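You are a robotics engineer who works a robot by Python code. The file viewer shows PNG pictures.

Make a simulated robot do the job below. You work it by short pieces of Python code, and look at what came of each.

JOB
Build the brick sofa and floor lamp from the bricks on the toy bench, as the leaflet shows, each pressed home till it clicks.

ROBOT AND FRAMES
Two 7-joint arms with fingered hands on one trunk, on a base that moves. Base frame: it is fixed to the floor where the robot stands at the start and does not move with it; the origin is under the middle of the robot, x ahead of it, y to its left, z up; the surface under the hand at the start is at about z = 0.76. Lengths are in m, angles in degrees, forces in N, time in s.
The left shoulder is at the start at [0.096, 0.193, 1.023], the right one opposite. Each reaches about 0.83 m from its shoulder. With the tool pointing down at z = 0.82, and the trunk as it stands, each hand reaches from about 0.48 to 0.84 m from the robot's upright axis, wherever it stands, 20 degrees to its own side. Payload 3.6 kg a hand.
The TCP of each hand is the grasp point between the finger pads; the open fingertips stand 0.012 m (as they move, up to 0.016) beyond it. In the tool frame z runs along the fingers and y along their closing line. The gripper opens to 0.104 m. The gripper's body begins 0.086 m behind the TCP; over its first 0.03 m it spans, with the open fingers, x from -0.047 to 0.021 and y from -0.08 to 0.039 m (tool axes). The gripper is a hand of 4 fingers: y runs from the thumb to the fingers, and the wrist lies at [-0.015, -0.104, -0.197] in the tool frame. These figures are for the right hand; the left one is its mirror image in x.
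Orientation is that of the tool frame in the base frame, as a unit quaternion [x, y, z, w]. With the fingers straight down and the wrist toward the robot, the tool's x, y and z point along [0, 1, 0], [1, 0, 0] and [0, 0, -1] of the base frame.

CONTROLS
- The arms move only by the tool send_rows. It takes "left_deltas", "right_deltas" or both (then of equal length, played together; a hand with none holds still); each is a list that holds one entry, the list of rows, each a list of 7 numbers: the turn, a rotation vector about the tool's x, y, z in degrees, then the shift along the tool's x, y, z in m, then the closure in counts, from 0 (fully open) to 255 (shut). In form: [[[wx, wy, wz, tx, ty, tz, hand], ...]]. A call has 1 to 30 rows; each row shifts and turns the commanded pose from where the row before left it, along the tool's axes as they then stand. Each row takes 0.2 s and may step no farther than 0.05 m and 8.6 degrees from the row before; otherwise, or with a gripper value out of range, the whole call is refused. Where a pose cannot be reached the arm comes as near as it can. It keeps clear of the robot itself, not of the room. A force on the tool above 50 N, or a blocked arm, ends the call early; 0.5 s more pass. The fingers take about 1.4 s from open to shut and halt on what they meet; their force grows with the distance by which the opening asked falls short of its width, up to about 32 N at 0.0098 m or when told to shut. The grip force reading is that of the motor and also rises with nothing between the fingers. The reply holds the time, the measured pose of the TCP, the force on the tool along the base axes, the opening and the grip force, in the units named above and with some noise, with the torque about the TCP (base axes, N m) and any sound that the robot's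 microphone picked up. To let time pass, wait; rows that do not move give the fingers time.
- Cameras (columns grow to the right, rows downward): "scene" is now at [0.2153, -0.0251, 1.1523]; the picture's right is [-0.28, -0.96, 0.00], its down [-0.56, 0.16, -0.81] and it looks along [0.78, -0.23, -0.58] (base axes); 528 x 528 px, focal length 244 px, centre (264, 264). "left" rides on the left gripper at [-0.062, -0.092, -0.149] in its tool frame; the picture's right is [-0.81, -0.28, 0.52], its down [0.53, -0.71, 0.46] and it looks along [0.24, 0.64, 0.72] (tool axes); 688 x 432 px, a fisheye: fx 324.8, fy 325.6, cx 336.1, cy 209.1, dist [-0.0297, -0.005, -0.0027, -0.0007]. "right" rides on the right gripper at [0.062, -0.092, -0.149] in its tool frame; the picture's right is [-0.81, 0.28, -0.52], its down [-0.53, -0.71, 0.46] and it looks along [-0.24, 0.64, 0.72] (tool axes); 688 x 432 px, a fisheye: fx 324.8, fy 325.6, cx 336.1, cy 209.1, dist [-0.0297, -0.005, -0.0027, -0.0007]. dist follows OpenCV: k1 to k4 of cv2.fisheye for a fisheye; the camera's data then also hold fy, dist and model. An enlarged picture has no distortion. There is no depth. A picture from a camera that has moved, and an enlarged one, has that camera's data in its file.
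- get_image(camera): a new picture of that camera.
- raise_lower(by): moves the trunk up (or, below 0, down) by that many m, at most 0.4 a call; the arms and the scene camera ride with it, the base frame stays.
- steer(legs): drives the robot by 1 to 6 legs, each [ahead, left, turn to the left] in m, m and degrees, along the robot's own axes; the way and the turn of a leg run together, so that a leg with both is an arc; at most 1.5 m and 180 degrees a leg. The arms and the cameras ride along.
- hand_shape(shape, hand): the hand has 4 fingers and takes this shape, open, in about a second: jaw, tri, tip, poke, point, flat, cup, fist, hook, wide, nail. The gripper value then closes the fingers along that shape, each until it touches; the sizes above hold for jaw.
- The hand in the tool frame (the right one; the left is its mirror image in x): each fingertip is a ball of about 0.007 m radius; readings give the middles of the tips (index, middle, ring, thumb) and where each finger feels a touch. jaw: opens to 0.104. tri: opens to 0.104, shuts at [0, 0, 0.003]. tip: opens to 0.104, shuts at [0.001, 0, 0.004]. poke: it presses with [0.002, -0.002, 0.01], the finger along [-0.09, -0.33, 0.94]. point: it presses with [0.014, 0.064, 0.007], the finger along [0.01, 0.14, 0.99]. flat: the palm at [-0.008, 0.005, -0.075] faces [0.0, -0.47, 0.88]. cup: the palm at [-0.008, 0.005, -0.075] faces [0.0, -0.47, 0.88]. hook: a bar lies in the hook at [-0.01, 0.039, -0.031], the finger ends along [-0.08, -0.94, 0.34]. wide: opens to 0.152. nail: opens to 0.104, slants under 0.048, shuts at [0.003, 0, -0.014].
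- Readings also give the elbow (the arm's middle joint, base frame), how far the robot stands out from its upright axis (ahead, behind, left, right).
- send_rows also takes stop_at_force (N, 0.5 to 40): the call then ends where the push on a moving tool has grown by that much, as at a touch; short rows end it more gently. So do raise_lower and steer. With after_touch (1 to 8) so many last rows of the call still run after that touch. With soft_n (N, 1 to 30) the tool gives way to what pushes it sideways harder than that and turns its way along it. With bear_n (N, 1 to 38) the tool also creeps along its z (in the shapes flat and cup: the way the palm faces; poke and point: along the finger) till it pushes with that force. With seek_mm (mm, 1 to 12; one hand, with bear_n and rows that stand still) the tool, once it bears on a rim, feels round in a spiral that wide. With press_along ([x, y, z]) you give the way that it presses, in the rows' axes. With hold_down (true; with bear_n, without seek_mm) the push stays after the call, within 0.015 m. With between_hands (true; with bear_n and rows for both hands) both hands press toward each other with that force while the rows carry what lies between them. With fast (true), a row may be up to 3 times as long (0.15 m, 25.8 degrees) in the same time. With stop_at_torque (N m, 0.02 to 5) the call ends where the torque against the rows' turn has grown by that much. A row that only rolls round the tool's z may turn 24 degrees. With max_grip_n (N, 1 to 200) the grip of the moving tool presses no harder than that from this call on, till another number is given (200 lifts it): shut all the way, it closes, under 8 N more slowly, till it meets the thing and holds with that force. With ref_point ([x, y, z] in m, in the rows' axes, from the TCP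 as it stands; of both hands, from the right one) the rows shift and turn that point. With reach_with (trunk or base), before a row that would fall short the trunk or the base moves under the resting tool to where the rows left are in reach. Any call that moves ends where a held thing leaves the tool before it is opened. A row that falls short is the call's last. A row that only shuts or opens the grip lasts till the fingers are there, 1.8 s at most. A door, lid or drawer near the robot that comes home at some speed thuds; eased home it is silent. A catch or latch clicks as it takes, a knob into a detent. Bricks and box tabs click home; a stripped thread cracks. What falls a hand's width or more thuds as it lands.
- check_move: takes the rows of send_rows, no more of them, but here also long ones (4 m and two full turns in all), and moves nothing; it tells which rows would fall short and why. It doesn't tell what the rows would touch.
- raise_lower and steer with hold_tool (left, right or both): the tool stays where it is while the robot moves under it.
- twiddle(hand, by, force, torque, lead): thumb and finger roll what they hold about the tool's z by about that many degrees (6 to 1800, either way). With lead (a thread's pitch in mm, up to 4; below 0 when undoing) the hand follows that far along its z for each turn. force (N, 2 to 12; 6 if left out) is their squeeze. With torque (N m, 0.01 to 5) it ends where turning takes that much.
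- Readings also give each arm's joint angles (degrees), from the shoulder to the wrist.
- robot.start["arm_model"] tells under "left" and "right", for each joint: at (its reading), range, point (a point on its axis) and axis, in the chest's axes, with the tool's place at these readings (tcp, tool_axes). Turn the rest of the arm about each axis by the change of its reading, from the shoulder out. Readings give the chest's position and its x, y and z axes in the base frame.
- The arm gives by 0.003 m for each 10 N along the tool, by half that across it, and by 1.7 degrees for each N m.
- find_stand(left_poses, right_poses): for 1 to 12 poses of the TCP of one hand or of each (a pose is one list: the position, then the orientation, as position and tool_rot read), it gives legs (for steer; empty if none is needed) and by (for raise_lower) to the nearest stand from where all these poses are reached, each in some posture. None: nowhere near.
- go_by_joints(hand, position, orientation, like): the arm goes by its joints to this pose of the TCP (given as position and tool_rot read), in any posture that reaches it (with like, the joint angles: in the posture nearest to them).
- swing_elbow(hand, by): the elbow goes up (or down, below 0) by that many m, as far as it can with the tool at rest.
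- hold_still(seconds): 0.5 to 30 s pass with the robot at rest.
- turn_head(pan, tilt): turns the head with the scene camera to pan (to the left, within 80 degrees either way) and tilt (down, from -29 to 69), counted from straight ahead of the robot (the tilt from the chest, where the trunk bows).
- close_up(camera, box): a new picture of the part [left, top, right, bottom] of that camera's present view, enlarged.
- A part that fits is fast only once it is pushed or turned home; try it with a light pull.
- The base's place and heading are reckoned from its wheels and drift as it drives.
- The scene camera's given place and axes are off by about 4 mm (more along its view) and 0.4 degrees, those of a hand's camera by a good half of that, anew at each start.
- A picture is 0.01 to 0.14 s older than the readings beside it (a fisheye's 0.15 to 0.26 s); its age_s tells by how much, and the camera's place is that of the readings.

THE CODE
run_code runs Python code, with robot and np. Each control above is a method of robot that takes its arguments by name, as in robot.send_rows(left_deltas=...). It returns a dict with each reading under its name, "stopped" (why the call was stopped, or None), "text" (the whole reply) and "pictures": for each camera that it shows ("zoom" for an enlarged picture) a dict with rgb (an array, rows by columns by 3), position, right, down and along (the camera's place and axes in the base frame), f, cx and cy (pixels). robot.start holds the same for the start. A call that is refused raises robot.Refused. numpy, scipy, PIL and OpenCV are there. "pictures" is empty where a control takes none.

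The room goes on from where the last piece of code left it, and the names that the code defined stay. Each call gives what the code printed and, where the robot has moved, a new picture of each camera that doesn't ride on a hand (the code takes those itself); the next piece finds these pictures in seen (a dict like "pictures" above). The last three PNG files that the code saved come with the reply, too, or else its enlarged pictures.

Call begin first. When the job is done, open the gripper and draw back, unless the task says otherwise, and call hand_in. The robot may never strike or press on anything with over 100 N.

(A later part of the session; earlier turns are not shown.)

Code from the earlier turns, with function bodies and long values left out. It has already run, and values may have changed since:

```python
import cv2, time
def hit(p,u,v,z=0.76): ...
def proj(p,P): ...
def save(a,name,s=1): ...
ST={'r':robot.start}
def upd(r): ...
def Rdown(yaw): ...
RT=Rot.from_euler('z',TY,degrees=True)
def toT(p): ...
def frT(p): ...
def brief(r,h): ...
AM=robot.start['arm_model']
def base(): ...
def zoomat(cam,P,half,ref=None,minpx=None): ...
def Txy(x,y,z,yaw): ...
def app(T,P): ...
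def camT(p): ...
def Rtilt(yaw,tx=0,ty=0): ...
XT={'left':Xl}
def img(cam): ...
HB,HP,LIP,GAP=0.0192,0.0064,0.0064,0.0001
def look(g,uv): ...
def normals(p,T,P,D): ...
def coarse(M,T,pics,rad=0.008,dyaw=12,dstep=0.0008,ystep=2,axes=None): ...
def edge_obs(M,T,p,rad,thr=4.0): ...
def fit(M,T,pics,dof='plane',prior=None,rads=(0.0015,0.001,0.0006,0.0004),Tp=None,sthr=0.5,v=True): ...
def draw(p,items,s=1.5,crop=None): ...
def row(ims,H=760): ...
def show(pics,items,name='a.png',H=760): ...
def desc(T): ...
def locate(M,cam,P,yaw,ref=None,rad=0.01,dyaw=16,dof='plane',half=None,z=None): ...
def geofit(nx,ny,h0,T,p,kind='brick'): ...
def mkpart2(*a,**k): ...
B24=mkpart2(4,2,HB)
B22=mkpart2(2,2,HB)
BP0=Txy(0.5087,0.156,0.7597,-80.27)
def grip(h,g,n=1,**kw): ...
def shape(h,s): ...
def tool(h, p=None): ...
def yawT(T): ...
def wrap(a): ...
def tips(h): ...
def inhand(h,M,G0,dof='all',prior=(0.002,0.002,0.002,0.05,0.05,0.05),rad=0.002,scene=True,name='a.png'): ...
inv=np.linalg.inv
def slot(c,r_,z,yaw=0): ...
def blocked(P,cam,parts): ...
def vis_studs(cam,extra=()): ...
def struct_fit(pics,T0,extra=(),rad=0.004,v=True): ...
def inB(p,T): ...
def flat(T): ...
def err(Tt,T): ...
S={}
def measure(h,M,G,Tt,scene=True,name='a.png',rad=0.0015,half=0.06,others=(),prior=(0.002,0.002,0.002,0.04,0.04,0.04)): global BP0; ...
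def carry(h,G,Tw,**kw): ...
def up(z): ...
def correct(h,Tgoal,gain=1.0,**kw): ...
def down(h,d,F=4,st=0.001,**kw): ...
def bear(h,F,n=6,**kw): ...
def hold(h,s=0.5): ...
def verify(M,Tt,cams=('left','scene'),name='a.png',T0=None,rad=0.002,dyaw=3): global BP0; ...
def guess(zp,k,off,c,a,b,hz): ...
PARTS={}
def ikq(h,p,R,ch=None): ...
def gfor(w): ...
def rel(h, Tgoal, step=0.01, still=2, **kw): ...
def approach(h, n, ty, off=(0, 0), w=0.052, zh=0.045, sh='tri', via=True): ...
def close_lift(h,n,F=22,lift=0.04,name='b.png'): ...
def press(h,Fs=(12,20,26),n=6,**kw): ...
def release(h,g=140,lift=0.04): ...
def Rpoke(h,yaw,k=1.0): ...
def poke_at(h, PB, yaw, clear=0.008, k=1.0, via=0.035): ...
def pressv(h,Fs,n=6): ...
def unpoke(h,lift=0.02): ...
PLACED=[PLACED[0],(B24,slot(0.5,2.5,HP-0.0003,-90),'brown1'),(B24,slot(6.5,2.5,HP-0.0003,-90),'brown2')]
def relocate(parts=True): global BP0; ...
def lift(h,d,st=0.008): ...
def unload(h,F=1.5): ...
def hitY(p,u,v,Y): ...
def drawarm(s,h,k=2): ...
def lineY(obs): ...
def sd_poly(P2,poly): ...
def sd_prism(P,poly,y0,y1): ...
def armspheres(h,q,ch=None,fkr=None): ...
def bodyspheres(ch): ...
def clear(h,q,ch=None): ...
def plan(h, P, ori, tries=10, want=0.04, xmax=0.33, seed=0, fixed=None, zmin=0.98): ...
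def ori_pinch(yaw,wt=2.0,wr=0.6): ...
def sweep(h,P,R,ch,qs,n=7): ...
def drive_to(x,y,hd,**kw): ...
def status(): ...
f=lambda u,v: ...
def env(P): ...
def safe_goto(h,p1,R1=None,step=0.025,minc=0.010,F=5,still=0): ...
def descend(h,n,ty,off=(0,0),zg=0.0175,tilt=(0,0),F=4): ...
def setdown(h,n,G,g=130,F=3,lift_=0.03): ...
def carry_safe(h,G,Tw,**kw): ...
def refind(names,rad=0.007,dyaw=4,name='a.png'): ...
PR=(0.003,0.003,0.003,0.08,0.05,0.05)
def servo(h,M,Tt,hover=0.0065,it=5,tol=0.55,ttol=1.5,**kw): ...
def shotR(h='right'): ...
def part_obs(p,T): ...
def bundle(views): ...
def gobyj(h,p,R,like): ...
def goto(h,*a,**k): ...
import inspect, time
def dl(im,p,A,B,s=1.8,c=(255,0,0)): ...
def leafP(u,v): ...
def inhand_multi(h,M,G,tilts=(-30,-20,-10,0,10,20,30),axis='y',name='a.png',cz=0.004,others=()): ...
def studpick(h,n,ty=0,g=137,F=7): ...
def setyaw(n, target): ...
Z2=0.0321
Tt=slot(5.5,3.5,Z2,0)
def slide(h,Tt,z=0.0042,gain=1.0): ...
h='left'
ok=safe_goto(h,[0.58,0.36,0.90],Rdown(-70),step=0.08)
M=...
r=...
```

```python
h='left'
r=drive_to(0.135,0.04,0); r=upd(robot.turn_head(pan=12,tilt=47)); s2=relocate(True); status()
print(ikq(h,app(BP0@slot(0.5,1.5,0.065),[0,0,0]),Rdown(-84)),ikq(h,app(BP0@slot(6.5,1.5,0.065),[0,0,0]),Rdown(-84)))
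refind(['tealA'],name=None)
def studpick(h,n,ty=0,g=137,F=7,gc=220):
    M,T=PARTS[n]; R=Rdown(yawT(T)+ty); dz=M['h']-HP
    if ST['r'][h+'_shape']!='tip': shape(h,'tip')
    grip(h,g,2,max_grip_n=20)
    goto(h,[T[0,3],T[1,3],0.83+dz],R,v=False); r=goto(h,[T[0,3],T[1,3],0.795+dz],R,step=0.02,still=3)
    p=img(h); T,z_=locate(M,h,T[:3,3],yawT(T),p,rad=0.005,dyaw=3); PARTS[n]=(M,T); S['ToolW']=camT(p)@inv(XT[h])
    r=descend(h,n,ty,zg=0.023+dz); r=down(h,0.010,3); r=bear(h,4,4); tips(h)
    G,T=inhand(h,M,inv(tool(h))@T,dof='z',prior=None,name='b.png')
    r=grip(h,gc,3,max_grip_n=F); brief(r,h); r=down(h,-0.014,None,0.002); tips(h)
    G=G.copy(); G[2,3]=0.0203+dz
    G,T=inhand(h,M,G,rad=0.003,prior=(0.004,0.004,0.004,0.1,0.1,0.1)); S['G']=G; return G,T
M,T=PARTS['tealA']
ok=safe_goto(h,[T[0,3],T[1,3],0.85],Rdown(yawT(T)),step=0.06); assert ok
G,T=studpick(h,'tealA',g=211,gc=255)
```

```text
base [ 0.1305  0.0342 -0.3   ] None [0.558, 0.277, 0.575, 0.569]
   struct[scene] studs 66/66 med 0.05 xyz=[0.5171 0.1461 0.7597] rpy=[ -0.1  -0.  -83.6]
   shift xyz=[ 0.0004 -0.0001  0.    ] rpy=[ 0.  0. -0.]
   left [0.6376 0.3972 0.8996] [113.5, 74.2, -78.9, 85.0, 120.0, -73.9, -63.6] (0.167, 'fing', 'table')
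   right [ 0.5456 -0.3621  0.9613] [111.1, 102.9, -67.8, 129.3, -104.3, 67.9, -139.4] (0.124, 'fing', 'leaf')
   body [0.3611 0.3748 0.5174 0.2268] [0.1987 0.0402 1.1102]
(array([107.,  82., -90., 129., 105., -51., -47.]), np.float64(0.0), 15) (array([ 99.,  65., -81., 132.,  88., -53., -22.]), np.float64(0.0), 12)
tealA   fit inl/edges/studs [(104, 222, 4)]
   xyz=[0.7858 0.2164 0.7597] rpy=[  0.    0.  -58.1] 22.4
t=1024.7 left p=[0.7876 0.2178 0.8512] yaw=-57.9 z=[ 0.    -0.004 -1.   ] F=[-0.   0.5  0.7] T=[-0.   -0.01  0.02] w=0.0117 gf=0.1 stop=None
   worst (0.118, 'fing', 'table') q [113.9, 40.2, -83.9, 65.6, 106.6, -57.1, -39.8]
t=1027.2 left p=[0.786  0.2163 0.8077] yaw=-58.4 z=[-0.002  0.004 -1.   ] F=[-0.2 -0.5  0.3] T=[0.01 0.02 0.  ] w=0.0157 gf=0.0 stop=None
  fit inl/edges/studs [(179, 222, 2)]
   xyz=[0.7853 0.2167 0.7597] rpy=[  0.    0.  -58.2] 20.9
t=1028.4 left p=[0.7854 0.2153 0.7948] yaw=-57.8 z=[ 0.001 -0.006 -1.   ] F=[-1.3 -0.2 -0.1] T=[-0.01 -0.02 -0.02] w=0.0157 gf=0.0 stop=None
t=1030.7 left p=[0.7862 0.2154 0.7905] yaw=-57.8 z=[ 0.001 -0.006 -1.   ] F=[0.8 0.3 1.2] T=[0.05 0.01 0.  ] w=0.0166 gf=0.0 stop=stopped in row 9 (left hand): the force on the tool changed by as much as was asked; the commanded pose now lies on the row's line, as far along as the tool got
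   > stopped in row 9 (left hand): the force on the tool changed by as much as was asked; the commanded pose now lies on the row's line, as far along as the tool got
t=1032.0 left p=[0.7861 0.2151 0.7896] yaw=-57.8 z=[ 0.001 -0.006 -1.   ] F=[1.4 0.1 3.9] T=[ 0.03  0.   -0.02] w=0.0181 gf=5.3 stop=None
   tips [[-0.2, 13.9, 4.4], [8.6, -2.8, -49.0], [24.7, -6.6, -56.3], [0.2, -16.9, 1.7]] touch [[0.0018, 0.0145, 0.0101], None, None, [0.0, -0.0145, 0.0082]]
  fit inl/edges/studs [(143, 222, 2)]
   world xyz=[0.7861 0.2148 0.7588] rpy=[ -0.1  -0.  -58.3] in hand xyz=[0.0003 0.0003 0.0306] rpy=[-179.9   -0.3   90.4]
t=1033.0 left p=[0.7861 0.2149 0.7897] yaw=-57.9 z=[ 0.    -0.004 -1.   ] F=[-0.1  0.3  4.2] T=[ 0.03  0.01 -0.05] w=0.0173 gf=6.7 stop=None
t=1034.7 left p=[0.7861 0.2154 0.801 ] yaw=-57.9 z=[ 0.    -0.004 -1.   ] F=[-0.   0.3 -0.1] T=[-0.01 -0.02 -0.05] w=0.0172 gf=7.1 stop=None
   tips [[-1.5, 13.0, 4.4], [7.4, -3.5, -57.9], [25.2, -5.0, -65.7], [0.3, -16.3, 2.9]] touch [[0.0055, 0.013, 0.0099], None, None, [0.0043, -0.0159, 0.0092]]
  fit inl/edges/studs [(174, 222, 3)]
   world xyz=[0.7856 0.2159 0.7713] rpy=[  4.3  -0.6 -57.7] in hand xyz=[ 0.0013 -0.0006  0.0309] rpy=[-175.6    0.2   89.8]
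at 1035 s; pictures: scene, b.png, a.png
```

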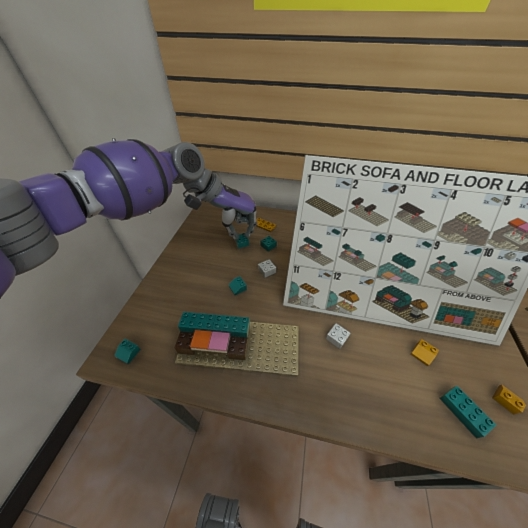

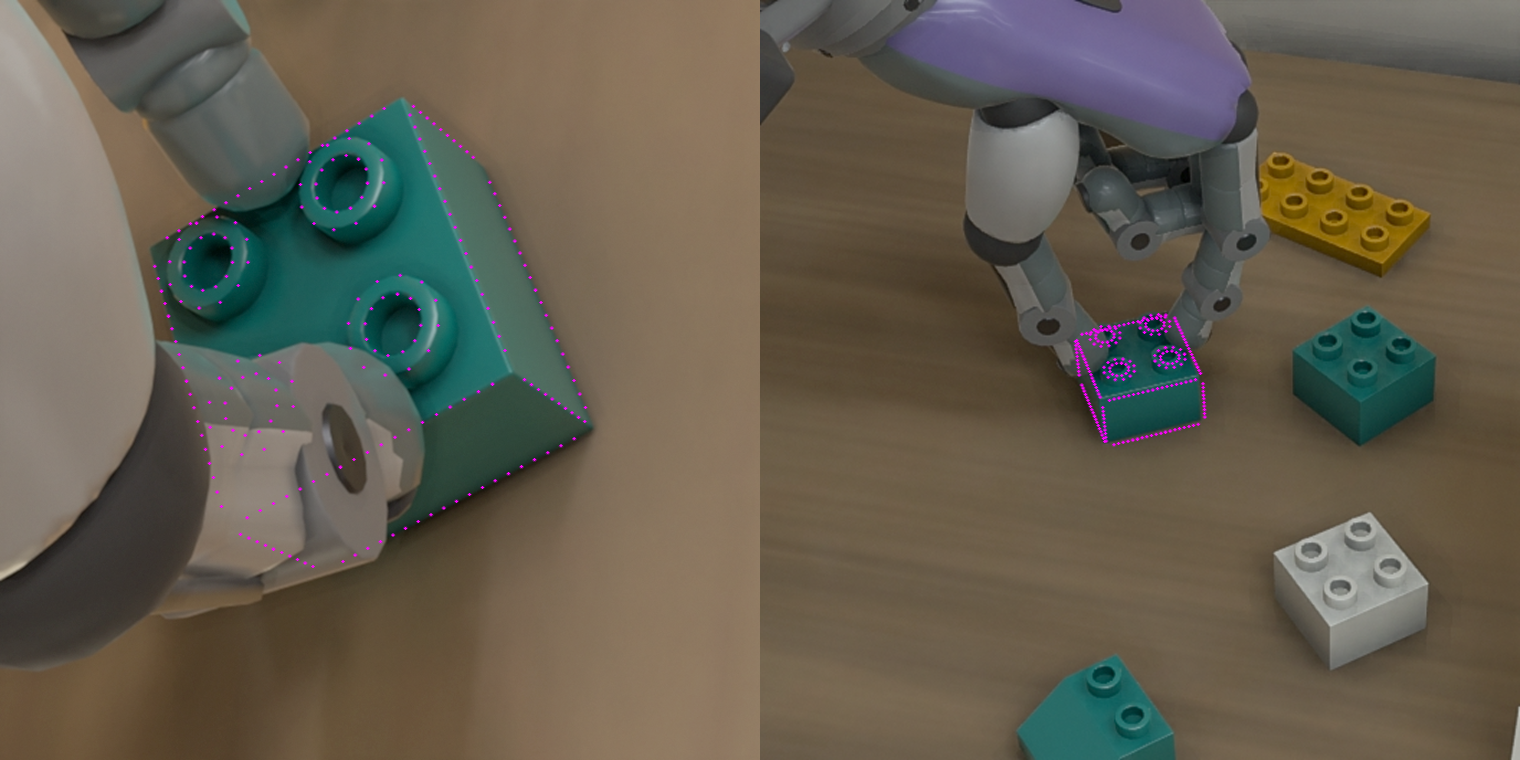

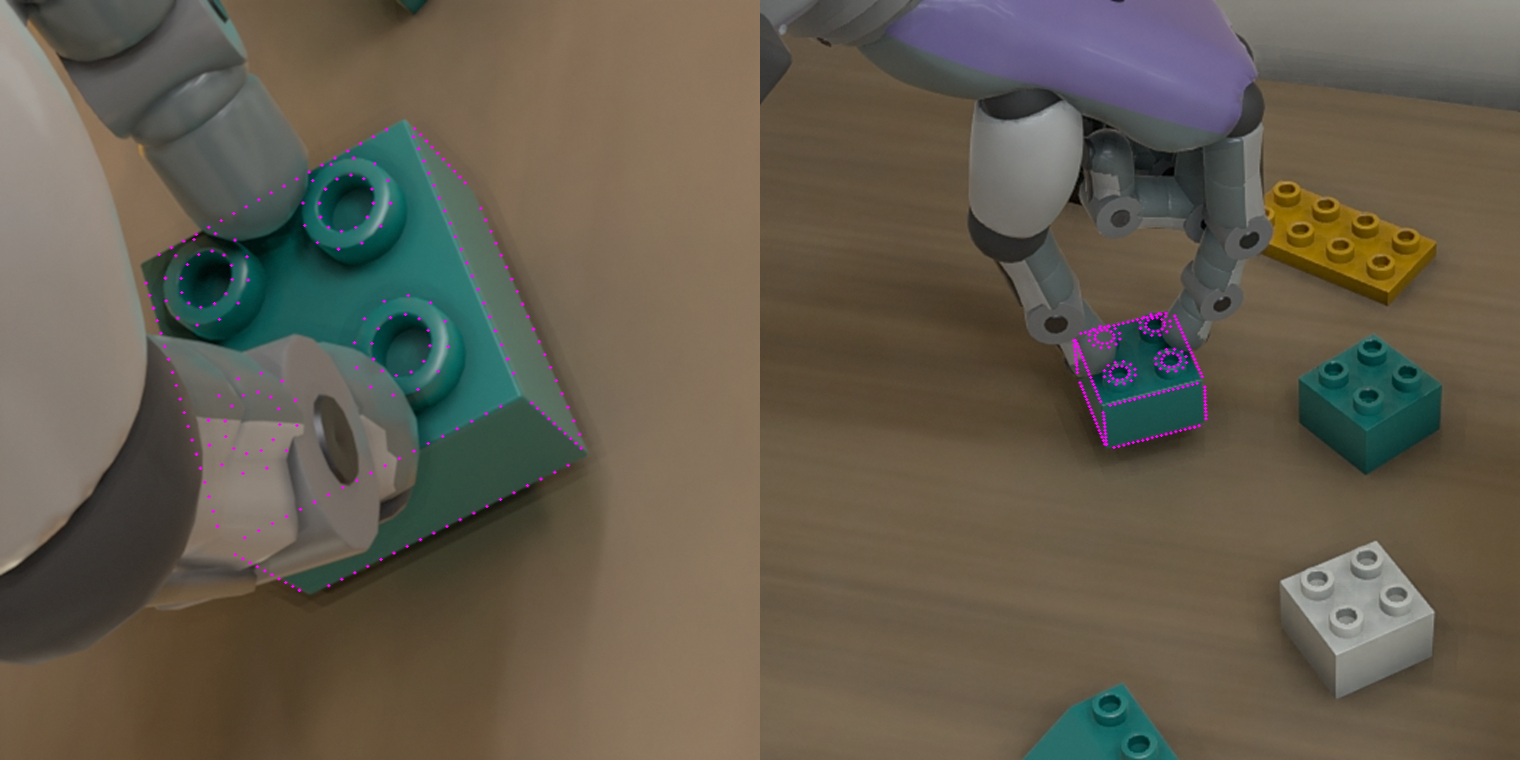

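```python
h='left'; M=B22
r=down(h,0.005,2,0.001); tips(h)
r=grip(h,255,5,max_grip_n=10); brief(r,h); tips(h); r=hold(h,2); tips(h)
G,T=inhand(h,M,G,rad=0.003,prior=(0.004,0.004,0.004,0.1,0.1,0.1)); S['G']=G
```

```text
t=1035.9 left p=[0.7855 0.2153 0.796 ] yaw=-57.9 z=[ 0.    -0.004 -1.   ] F=[-0.2 -0.5 -1. ] T=[-0.01 -0.    0.04] w=0.0172 gf=7.0 stop=None
   tips [[-1.5, 13.0, 4.4], [7.4, -3.5, -57.9], [25.2, -5.0, -65.7], [0.3, -16.3, 2.9]] touch [[0.0051, 0.0135, 0.0098], None, None, [0.004, -0.0165, 0.0093]]
t=1037.0 left p=[0.7855 0.2152 0.7962] yaw=-57.9 z=[ 0.    -0.004 -1.   ] F=[0.3 0.1 0.3] T=[0.02 0.03 0.01] w=0.0161 gf=10.1 stop=None
   tips [[-1.5, 13.0, 4.4], [7.4, -1.9, -59.2], [25.2, -4.2, -64.4], [0.0, -15.5, 1.8]] touch [[0.0055, 0.014, 0.0115], None, None, [0.0037, -0.0167, 0.0101]]
t=1039.0 left p=[0.7855 0.2152 0.7961] yaw=-57.9 z=[ 0.    -0.004 -1.   ] F=[-0.9 -0.2 -1.1] T=[-0.03  0.02 -0.03] w=0.0161 gf=10.0 stop=None
   tips [[-1.5, 13.0, 4.4], [7.4, -1.9, -59.2], [25.2, -4.2, -64.4], [0.0, -15.5, 1.8]] touch [[0.0044, 0.014, 0.0106], None, None, [0.0042, -0.0175, 0.009]]
  fit inl/edges/studs [(177, 222, 2)]
   world xyz=[0.7865 0.217  0.7659] rpy=[  4.3   0.4 -57.6] in hand xyz=[ 0.0014 -0.0006  0.0309] rpy=[-175.5   -0.7   89.6]
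at 1039 s; pictures: scene, a.png
```

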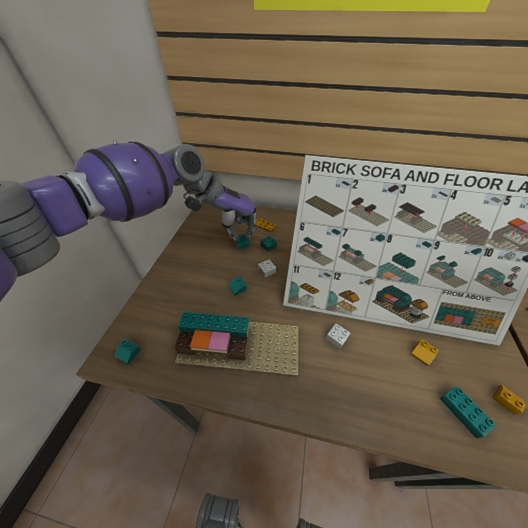

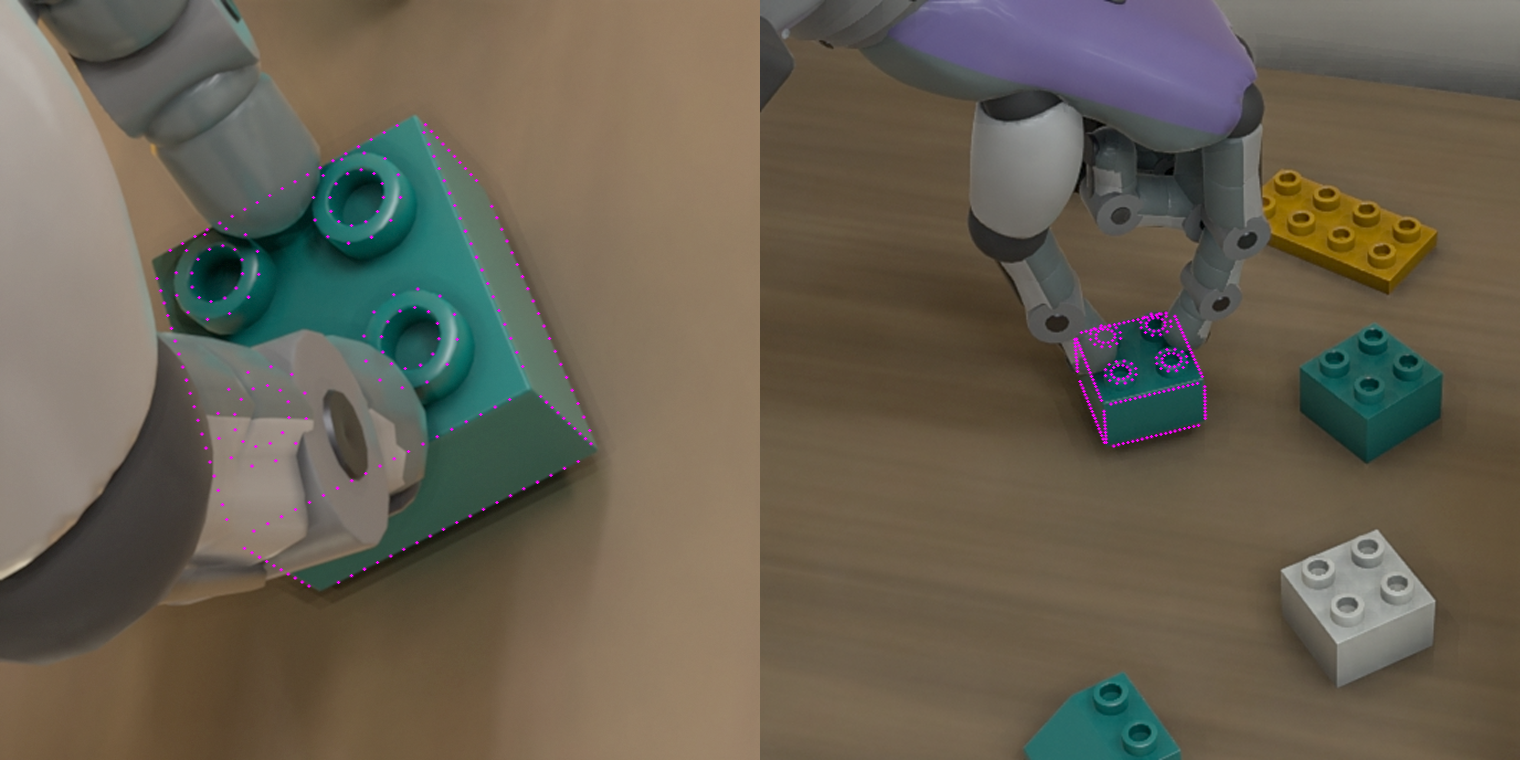

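```python
h='left'; M=B22; Tt=slot(0.5,1.5,Z2,0)
r=down(h,-0.03,None,0.005); assert not r['stopped']
r=carry(h,G,Txy(0.66,0.30,0.797,-70),step=0.015,ang=2.5); assert not r['stopped']
r=carry(h,G,BP0@Tt@Txy(-0.05,0,0.015,0),step=0.015,ang=2.5); assert not r['stopped']; tips(h)
r=carry(h,G,BP0@Tt@Txy(-0.03,-0.003,0.028,0),step=0.010,ang=2.5); assert not r['stopped']
r=carry(h,G,BP0@Tt@Txy(-0.002,-0.003,0.028,0),step=0.010,ang=2,still=2); tips(h)
G,T=measure(h,M,G,Tt,prior=PR,name=None,rad=0.003)
ok=servo(h,M,Txy(-0.0008,-0.0008,0,0)@Tt,hover=0.022,prior=PR,name='b.png',tol=0.5); print(ok,err(Tt,S['T']).round(2))
```

```text
t=1040.6 left p=[0.7858 0.2143 0.8263] yaw=-57.9 z=[ 0.    -0.004 -1.   ] F=[-0.1  0.9 -1. ] T=[-0.03 -0.    0.02] w=0.0161 gf=9.9 stop=None
t=1043.1 left p=[0.6611 0.3012 0.8274] yaw=-70.2 z=[-0.067 -0.041 -0.997] F=[ 0.1 -0.  -0.2] T=[-0.02  0.01  0.  ] w=0.0161 gf=9.7 stop=None
t=1046.0 left p=[0.4859 0.2884 0.8393] yaw=-83.8 z=[-0.08  -0.017 -0.997] F=[ 0.7 -0.6 -0.4] T=[-0.01  0.    0.01] w=0.0161 gf=10.3 stop=None
   tips [[-1.5, 13.0, 4.4], [7.4, -1.9, -59.2], [25.2, -4.2, -64.4], [0.0, -15.5, 1.8]] touch [[0.0047, 0.0135, 0.0113], None, None, [0.0051, -0.0164, 0.01]]
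t=1046.9 left p=[0.4862 0.2702 0.8495] yaw=-84.0 z=[-0.08  -0.025 -0.996] F=[ 0.3 -0.2 -1.4] T=[-0.02  0.02  0.01] w=0.0161 gf=9.7 stop=None
t=1048.1 left p=[0.4856 0.2453 0.851 ] yaw=-84.1 z=[-0.073 -0.014 -0.997] F=[ 0.8 -0.5 -0.4] T=[0.02 0.01 0.01] w=0.0023 gf=0.1 stop=stopped in row 4 (left hand): the held thing left the tool; the commanded pose is now the measured one
   > stopped in row 4 (left hand): the held thing left the tool; the commanded pose is now the measured one
   tips [[-1.0, 7.9, 3.9], [9.0, -2.9, -48.1], [25.5, -7.6, -56.4], [0.1, -10.3, 3.6]] touch None
   struct[left] studs 5/5 med 0.03 xyz=[0.5163 0.1465 0.7602] rpy=[ -0.    0.1 -83.7]
   struct[scene] studs 67/67 med 0.06 xyz=[0.5171 0.1461 0.7597] rpy=[ -0.1  -0.  -83.6]
  fit inl/edges/studs [(68, 177, 0), (37, 222, 0)]
   ERR mm/deg [-9.37 -4.73 29.1   3.33 -1.04 -0.42]  in hand xyz=[ 0.0004 -0.0022  0.0298] rpy=[-172.4    0.6   90.1]
   !! too few studs 2
   struct[scene] studs 64/64 med 0.08 xyz=[0.5171 0.146  0.7598] rpy=[ -0.2  -0.  -83.6]
  fit inl/edges/studs [(68, 177, 0), (33, 222, 0)]
   ERR mm/deg [-1.99 -2.05 23.19  1.21 -4.32 -0.63]  in hand xyz=[-0.0006 -0.0026  0.0312] rpy=[-171.6    4.8   91.5]
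   !! too few studs 2
   struct[scene] studs 64/64 med 0.07 xyz=[0.517  0.1461 0.7599] rpy=[ -0.2  -0.  -83.6]
  fit inl/edges/studs [(64, 177, 0), (41, 222, 0)]
   ERR mm/deg [ 1.52 -0.48 19.13  3.8  -0.93 -1.54]  in hand xyz=[-0.0021 -0.0015  0.0325] rpy=[-167.8    4.8   92.9]
   struct[left] studs 3/3 med 0.03 xyz=[0.5171 0.147  0.7604] rpy=[  0.    0.  -83.8]
   struct[scene] studs 64/64 med 0.07 xyz=[0.517  0.146  0.7598] rpy=[ -0.2  -0.  -83.6]
  fit inl/edges/studs [(40, 132, 0), (42, 222, 0)]
   ERR mm/deg [ 0.28 -3.08 24.05  1.59 -3.03 -0.82]  in hand xyz=[-0.0041 -0.0015  0.0311] rpy=[-166.6    7.5   93.8]
   struct[left] studs 11/11 med 0.05 xyz=[0.5164 0.1466 0.7597] rpy=[ -0.1   0.1 -83.7]
   struct[scene] studs 63/63 med 0.06 xyz=[0.517  0.146  0.7598] rpy=[ -0.2  -0.  -83.6]
  fit inl/edges/studs [(72, 177, 0), (37, 222, 0)]
   ERR mm/deg [ 1.43  0.93 22.38  2.16 -1.61  1.35]  in hand xyz=[-0.0042 -0.0005  0.0307] rpy=[-165.1    9.1   92.8]
   struct[left] studs 14/14 med 0.04 xyz=[0.5151 0.1466 0.7603] rpy=[ -0.4  -0.  -83.9]
   struct[scene] studs 63/63 med 0.06 xyz=[0.5169 0.1462 0.7599] rpy=[ -0.2  -0.  -83.6]
  fit inl/edges/studs [(69, 177, 0), (41, 222, 0)]
   ERR mm/deg [ 1.86  1.17 22.35  4.47 -0.7  -1.85]  in hand xyz=[-0.0032  0.0012  0.0301] rpy=[-160.8    9.    95.1]
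False [ 1.06  0.37 22.35  4.47 -0.7  -1.85]
at 1054 s; pictures: scene, b.png
```

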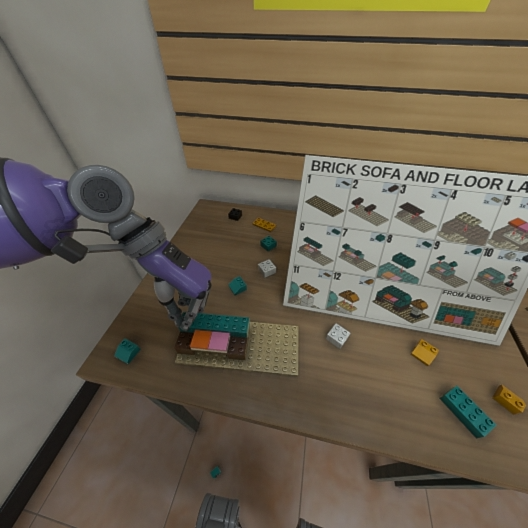

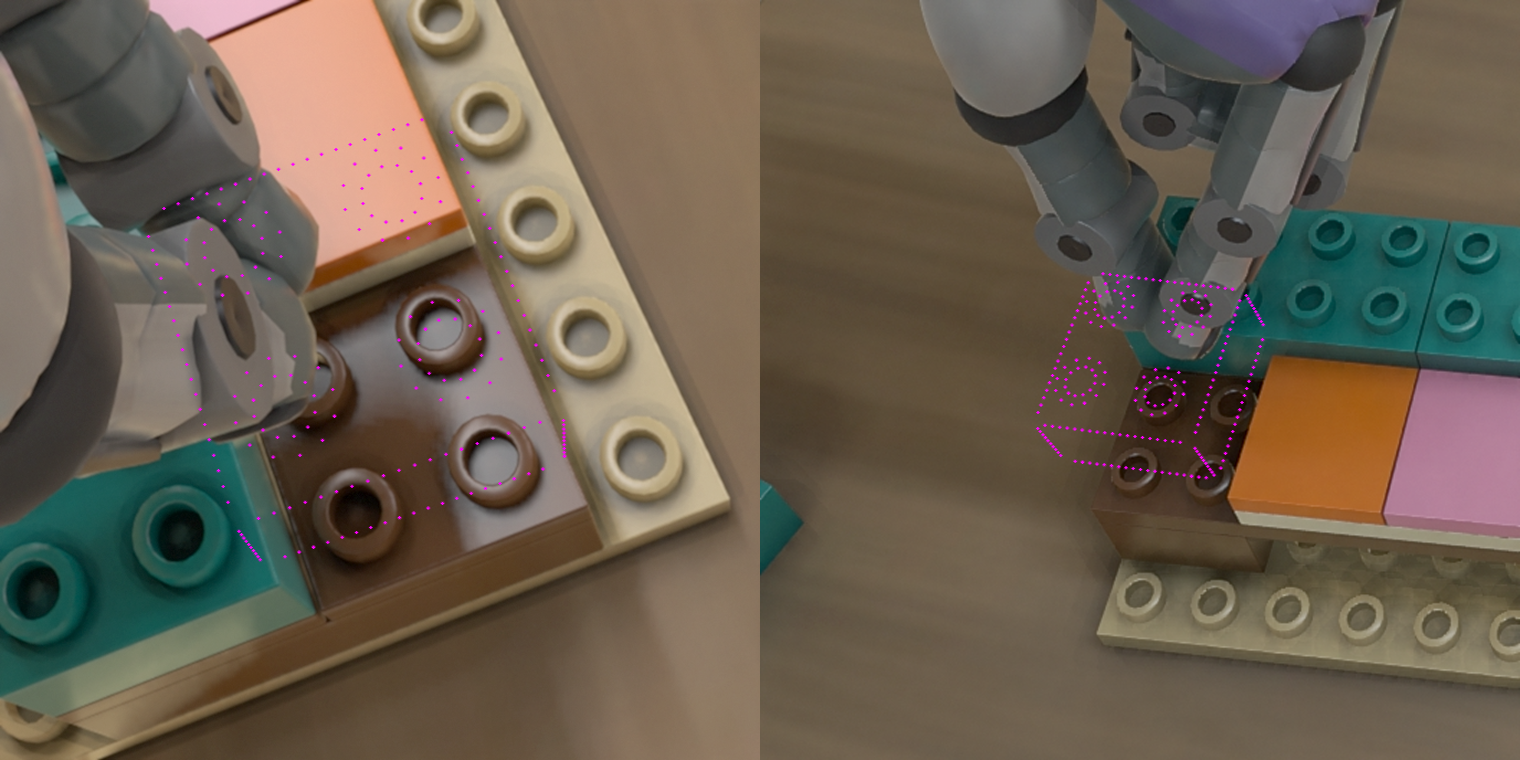

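```python
h='left'
r=down(h,-0.05,None,0.01); r=goto(h,[0.50,0.38,0.95],Rdown(-60),g=150)
r=upd(robot.turn_head(pan=12,tilt=66)); s=img('scene'); save(s['rgb'],'a.png',1.8)
hsv=cv2.cvtColor(s['rgb'].astype(np.uint8),cv2.COLOR_RGB2HSV); m=((hsv[...,0]>78)&(hsv[...,0]<98)&(hsv[...,1]>120)).astype(np.uint8)
n_,lab,stt,cen=cv2.connectedComponentsWithStats(m)
for i in range(1,n_):
    if stt[i,4]>15: print(cen[i].round(1),stt[i,4],hit(s,*cen[i],z=0.01).round(3))
print(ST['r']['text'])
```

```text
t=1055.1 left p=[0.5013 0.2372 0.8928] yaw=-83.0 z=[-0.269  0.123 -0.955] F=[ 0.3 -0.3  0.1] T=[-0.04 -0.01  0.  ] w=0.0 gf=9.6 stop=None
t=1056.4 left p=[0.4998 0.38   0.9496] yaw=-60.4 z=[ 0.004 -0.007 -1.   ] F=[ 0.4 -0.1  0.4] T=[0.02 0.05 0.03] w=0.0428 gf=0.0 stop=None
[398.2 126.5] 27 [ 2.035 -0.535  0.01 ]
[269.4 141.1] 190 [1.706 0.317 0.01 ]
[504.4 142.3] 21 [ 2.027 -1.234  0.01 ]
[420.5 154.8] 118 [ 1.79  -0.676  0.01 ]
[473.4 158.6] 16 [ 1.827 -1.011  0.01 ]
[236.3 188.1] 211 [1.27  0.434 0.01 ]
[413.6 198.7] 51 [ 1.415 -0.621  0.01 ]
[461.3 215.2] 264 [ 1.351 -0.886  0.01 ]
[213.6 224.7] 1096 [0.989 0.493 0.01 ]
[130.5 251.6] 305 [0.732 0.881 0.01 ]
[449.7 302.2] 851 [ 0.802 -0.775  0.01 ]
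[223.3 354.8] 19 [0.334 0.249 0.01 ]
clock: 1057.6
left_position: [0.7864, 0.2005, 0.9494]
left_tool_rot: [0.999, 0.038, -0.001, 0.002]
left_contact_force: [0.3, -0.7, 0.2]
left_wrist_torque: [-0.02, 0.01, -0.01]
left_grip_width: 0.0428
left_grasp_force: 0.1
left_shape: tip
left_fingertips: [[-0.0002, 0.0276, 0.004], [0.0089, -0.0036, -0.0468], [0.0248, -0.0076, -0.0553], [0.0002, -0.0302, 0.0031]]
left_joint angles: [108.4, 102.5, -68.4, 120.3, 122.3, -67.6, -45.5]
left_elbow: [0.569, 0.4859, 1.1171]
right_position: [0.5103, -0.4881, 0.9606]
right_tool_rot: [0.889, 0.458, -0.002, -0.001]
right_contact_force: [0.4, -0.8, -0.1]
right_wrist_torque: [0.0, 0.02, 0.03]
right_grip_width: 0.0255
right_grasp_force: 0.1
right_shape: tri
right_fingertips: [[0.0092, 0.0199, 0.0041], [-0.0079, 0.0199, 0.0035], [-0.0254, -0.0078, -0.0547], [-0.0007, -0.0216, 0.0029]]
right_joint angles: [111.4, 102.8, -67.3, 129.2, -103.9, 68.4, -139.6]
right_elbow: [0.1314, -0.4233, 1.1172]
trunk travel left (down, up): [-0.332, 0.205]
robot x, y, heading: [0.3046, 0.0467, -25.7]
stands out: [0.47, 0.279, 0.573, 0.569]
chest position: [0.3692, 0.0227, 1.1082]
chest axes: [[0.7584, -0.3623, -0.5418], [0.4311, 0.9023, 0.0], [0.4889, -0.2336, 0.8405]]
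head pan, tilt: [11.9, 65.9]
at 1058 s; pictures: scene, a.png
```

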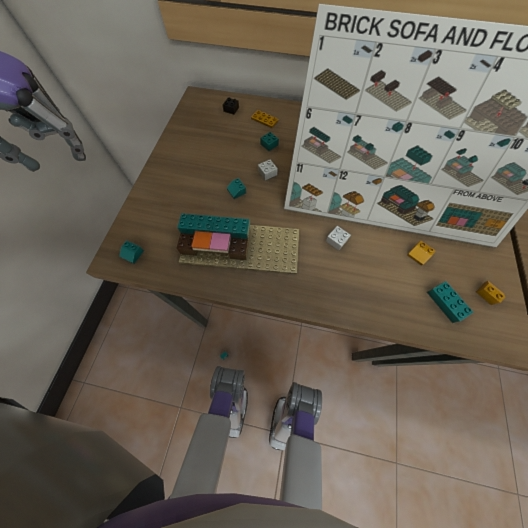

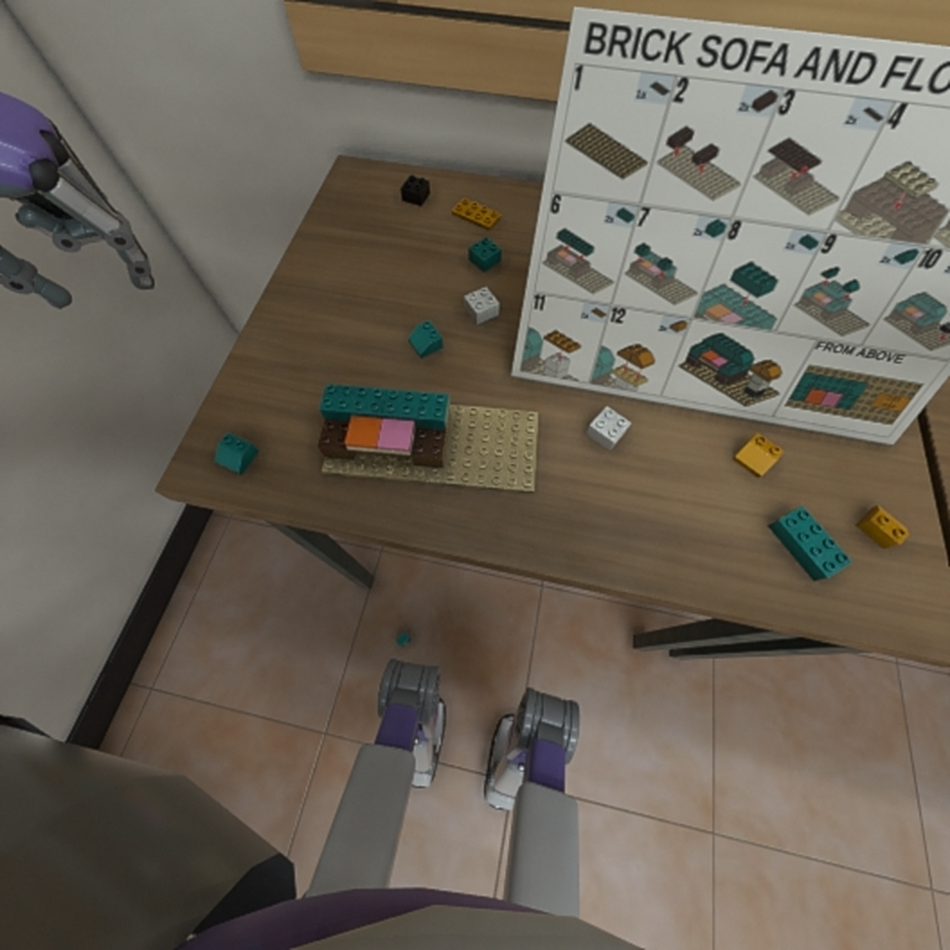

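```python
PF=np.array([0.334,0.249,0.01])
z_=zoomat('scene',PF,0.05,s); save(z_['rgb'],'a.png',1.3)
def P7(p,R): return [float(x) for x in frT(p)]+[float(x) for x in (RT*R).as_quat()]
for hh in ('left','right'):
    for yw in (0,-30,30):
        try:
            r_=robot.find_stand(**{hh+'_poses':[P7([0.334,0.249,0.018],Rdown(yw))]}); print(hh,yw,r_['text'][:300])
        except robot.Refused as e: print(hh,yw,'refused',e)
print(base())
```

```text
left 0 legs: None
by: None
left -30 legs: None
by: None
left 30 legs: None
by: None
right 0 legs: None
by: None
right -30 legs: None
by: None
right 30 legs: None
by: None
[ 0.1307  0.0343 -0.3   ]
at 1058 s; pictures: scene, a.png
```

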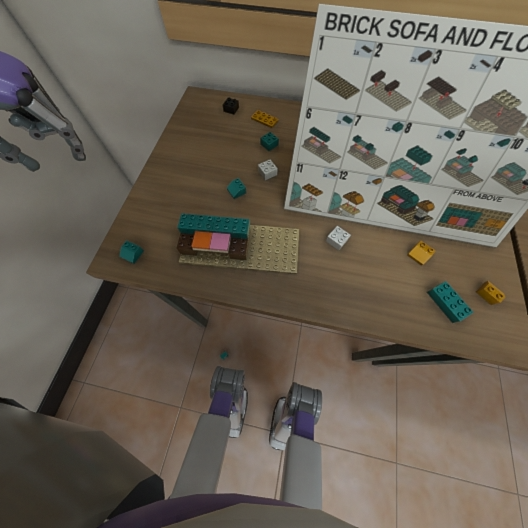

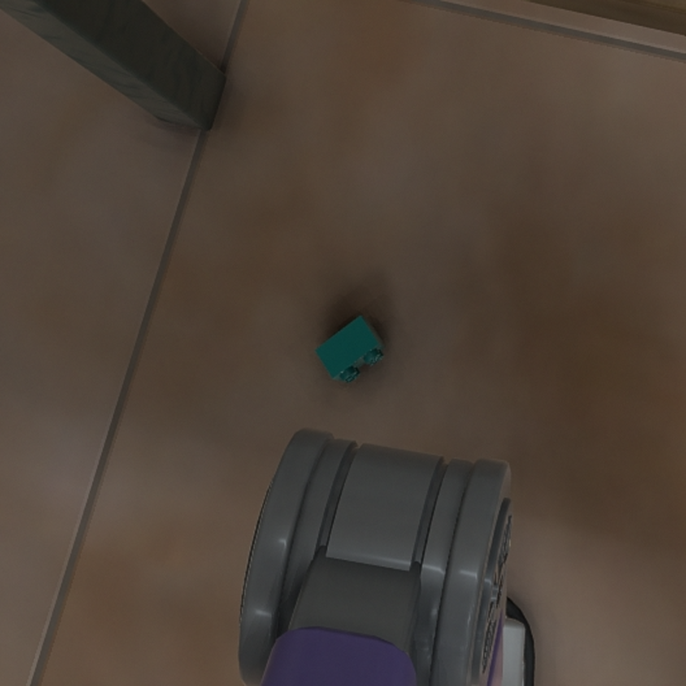

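```python
def fs(hh,p,R):
    r_=robot.find_stand(**{hh+'_poses':[P7(p,R)]}); return r_['legs'],r_['by']
t0=time.time()
for tx in (0,-28,28):
    R_=Rtilt(0,tx,0); w_=R_.apply([0.015,-0.104,-0.197])
    for z in (0.30,0.2,0.15,0.10,0.06,0.03):
        res=fs('left',[0.334,0.249,z],R_); print(tx,w_.round(3),z,res,round(time.time()-t0))
        if res[0] is None: break
print(AM['left']['point'],AM['left']['tcp'])
print([k for k in robot.start.keys()])
```

```text
0 [-0.104  0.015  0.197] 0.3 ([[0.0, -0.075, 0.0]], -0.2) 0
0 [-0.104  0.015  0.197] 0.2 ([], -0.3) 1
0 [-0.104  0.015  0.197] 0.15 ([[0.0, -0.075, 0.0]], -0.3) 1
0 [-0.104  0.015  0.197] 0.1 ([[-0.075, 0.0, 0.0]], -0.3) 1
0 [-0.104  0.015  0.197] 0.06 ([[-0.075, 0.0, 0.0]], -0.3) 2
0 [-0.104  0.015  0.197] 0.03 ([[-0.075, 0.0, 0.0]], -0.3) 2
-28 [-0.184  0.015  0.125] 0.3 ([], -0.2) 2
-28 [-0.184  0.015  0.125] 0.2 ([], -0.3) 3
-28 [-0.184  0.015  0.125] 0.15 ([[-0.15, 0.0, 0.0]], -0.3) 4
-28 [-0.184  0.015  0.125] 0.1 ([[-0.15, 0.0, 0.0]], -0.3) 4
-28 [-0.184  0.015  0.125] 0.06 (None, None) 5
28 [0.001 0.015 0.223] 0.3 ([], -0.2) 5
28 [0.001 0.015 0.223] 0.2 ([[0.075, -0.075, 0.0]], -0.2) 6
28 [0.001 0.015 0.223] 0.15 ([[0.0, -0.075, 0.0]], -0.3) 6
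28 [0.001 0.015 0.223] 0.1 ([], -0.3) 6
28 [0.001 0.015 0.223] 0.06 ([[0.0, -0.075, 0.0]], -0.3) 7
28 [0.001 0.015 0.223] 0.03 ([[0.0, -0.075, 0.0]], -0.3) 7
[[0.02, 0.1246, 0.0], [0.02, 0.1926, 0.0], [0.0762, 0.261, 0.0306], [0.2077, 0.4082, 0.1284], [0.201, 0.3581, 0.2107], [0.1529, 0.222, 0.3431], [0.2057, 0.222, 0.3277]] [0.3546, 0.207, 0.2476]
['stopped', 'text', 'clock', 'left_position', 'left_tool_rot', 'left_contact_force', 'left_wrist_torque', 'left_grip_width', 'left_grasp_force', 'left_shape', 'left_fingertips', 'left_joint angles', 'left_elbow', 'right_position', 'right_tool_rot', 'right_contact_force', 'right_wrist_torque', 'right_grip_width', 'right_grasp_force', 'right_shape', 'right_fingertips', 'right_joint angles', 'right_elbow', 'trunk travel left (down, up)', 'robot x, y, heading', 'stands out', 'chest position', 'chest axes', 'head pan, tilt', 'pictures', 'arm_model']
at 1058 s; pictures: scene
```

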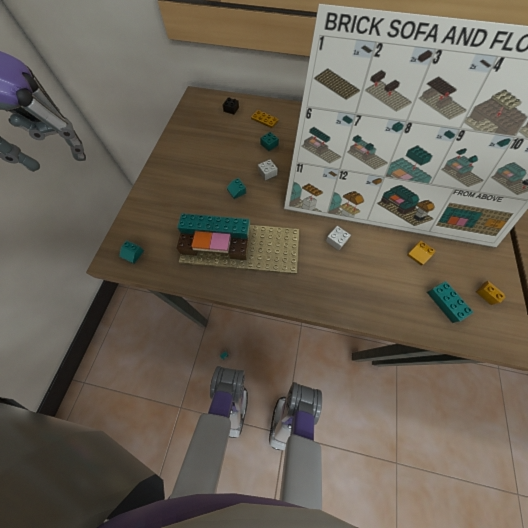

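```python
for uv in [(212,512),(100,750),(370,588)]: print(uv,hit(s,uv[0]/1.8,uv[1]/1.8,z=0).round(3))
r=goto('left',[0.40,0.36,1.0],Rdown(-40))
r=goto('right',[0.47,-0.33,1.0],Rdown(-10))
r=drive_to(0.0,-0.10,0)
VW=[]
for pan,tilt in [(80,50),(80,15),(-80,40)]:
    r=upd(robot.turn_head(pan=pan,tilt=tilt)); VW.append(img('scene'))
def floorgrid(p,s=1.7,z=0):
    im=cv2.resize(p['rgb'],None,fx=s,fy=s)
    for X in np.arange(-1.6,0.81,0.2):
        for Y in np.arange(-1.6,1.01,0.2):
            P=np.array([X,Y,z])
            if (P-p['position'])@p['along']>0.2:
                u,v=proj(p,P)[0]*s
                if 0<u<im.shape[1] and 0<v<im.shape[0]:
                    cv2.circle(im,(int(u),int(v)),2,(255,0,0),-1); cv2.putText(im,f'{X:.1f},{Y:.1f}',(int(u)+2,int(v)-2),0,0.32,(0,0,255),1)
    return im
for p,n in zip(VW,'abc'): save(floorgrid(p),n+'.png')
```

```text
(212, 512) [0.547 0.872 0.   ]
(100, 750) [-0.046  0.867  0.   ]
(370, 588) [0.438 0.368 0.   ]
t=1058.7 left p=[0.4    0.3579 0.9986] yaw=-39.6 z=[ 0.002  0.004 -1.   ] F=[-1.1  0.2 -0.1] T=[0.02 0.02 0.  ] w=0.0428 gf=0.1 stop=None
t=1059.7 right p=[ 0.4676 -0.3311  0.9989] yaw=-10.2 z=[-0.003 -0.008 -1.   ] F=[-0.7  0.9 -1.2] T=[ 0.02 -0.01  0.  ] w=0.0255 gf=0.2 stop=None
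base [ 0.0052 -0.0895  0.    ] None [0.392, 0.278, 0.527, 0.559]
at 1068 s; pictures: scene, a.png, b.png, c.png
```

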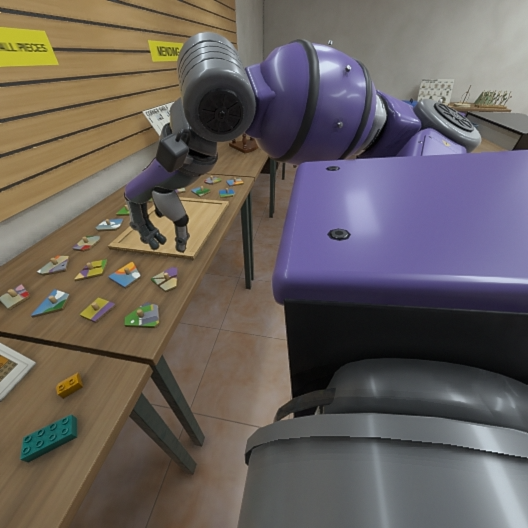

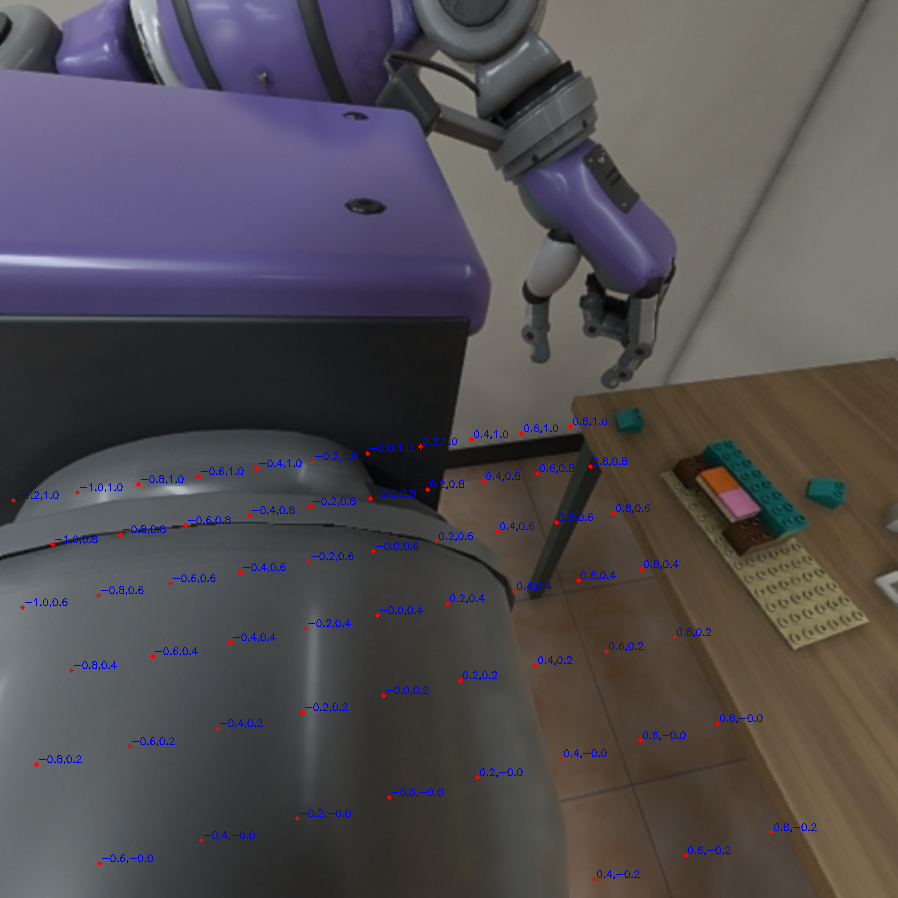

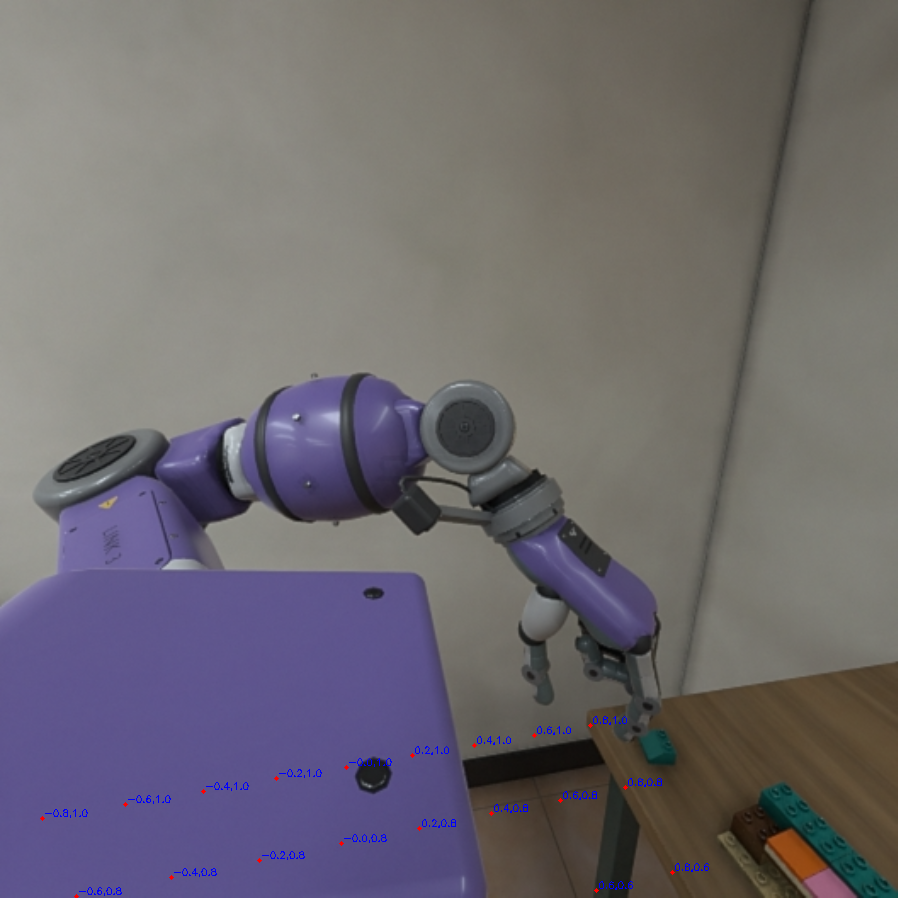

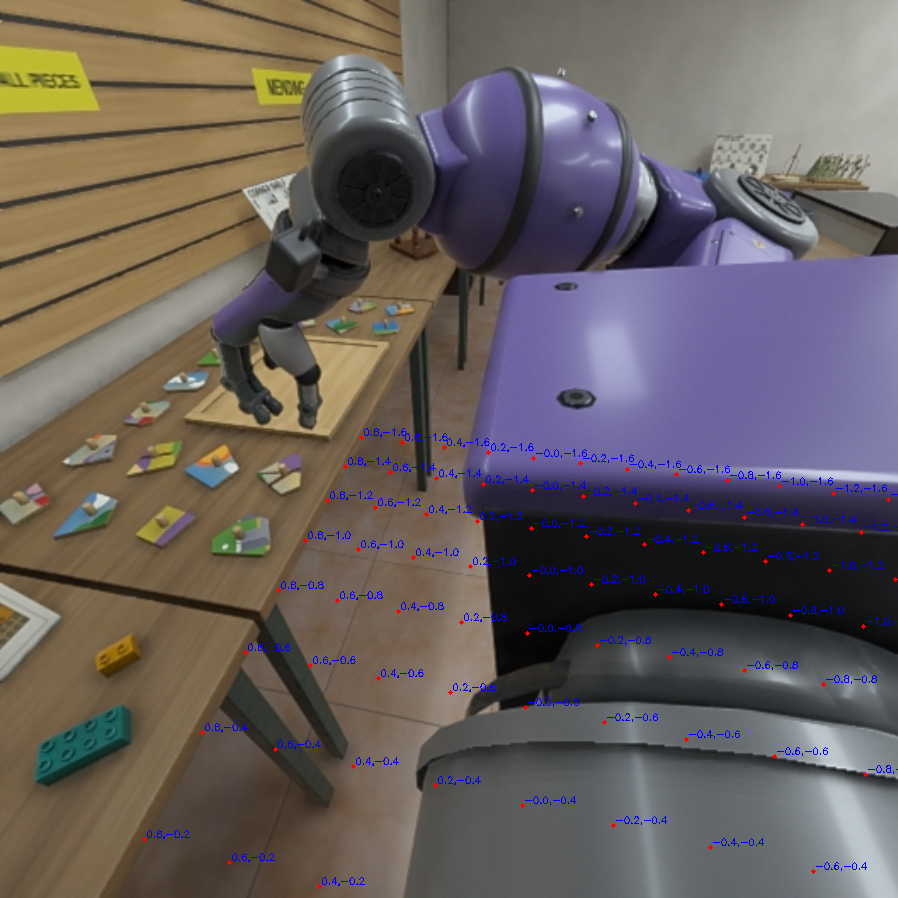

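```python
print(toT([0,0,0]))
r=upd(robot.turn_head(pan=0,tilt=30))
r=drive_to(-0.03,-0.30,0)
r=drive_to(-0.03,-0.30,90); assert not r['stopped']
VW=[]
for pan,tilt in [(0,45),(50,30)]:
    r=upd(robot.turn_head(pan=pan,tilt=tilt)); VW.append(img('scene'))
for p,n in zip(VW,'abc'): save(floorgrid(p),n+'.png')
save(floorgrid(img('left'),1.7),'c.png')
```

```text
[-0.1244 -0.1386  0.    ]
base [-0.0272 -0.3005 -0.5   ] None [0.392, 0.278, 0.527, 0.559]
base [-0.0308 -0.3059 91.2   ] None [0.392, 0.278, 0.528, 0.559]
at 1080 s; pictures: scene, a.png, b.png, c.png
```

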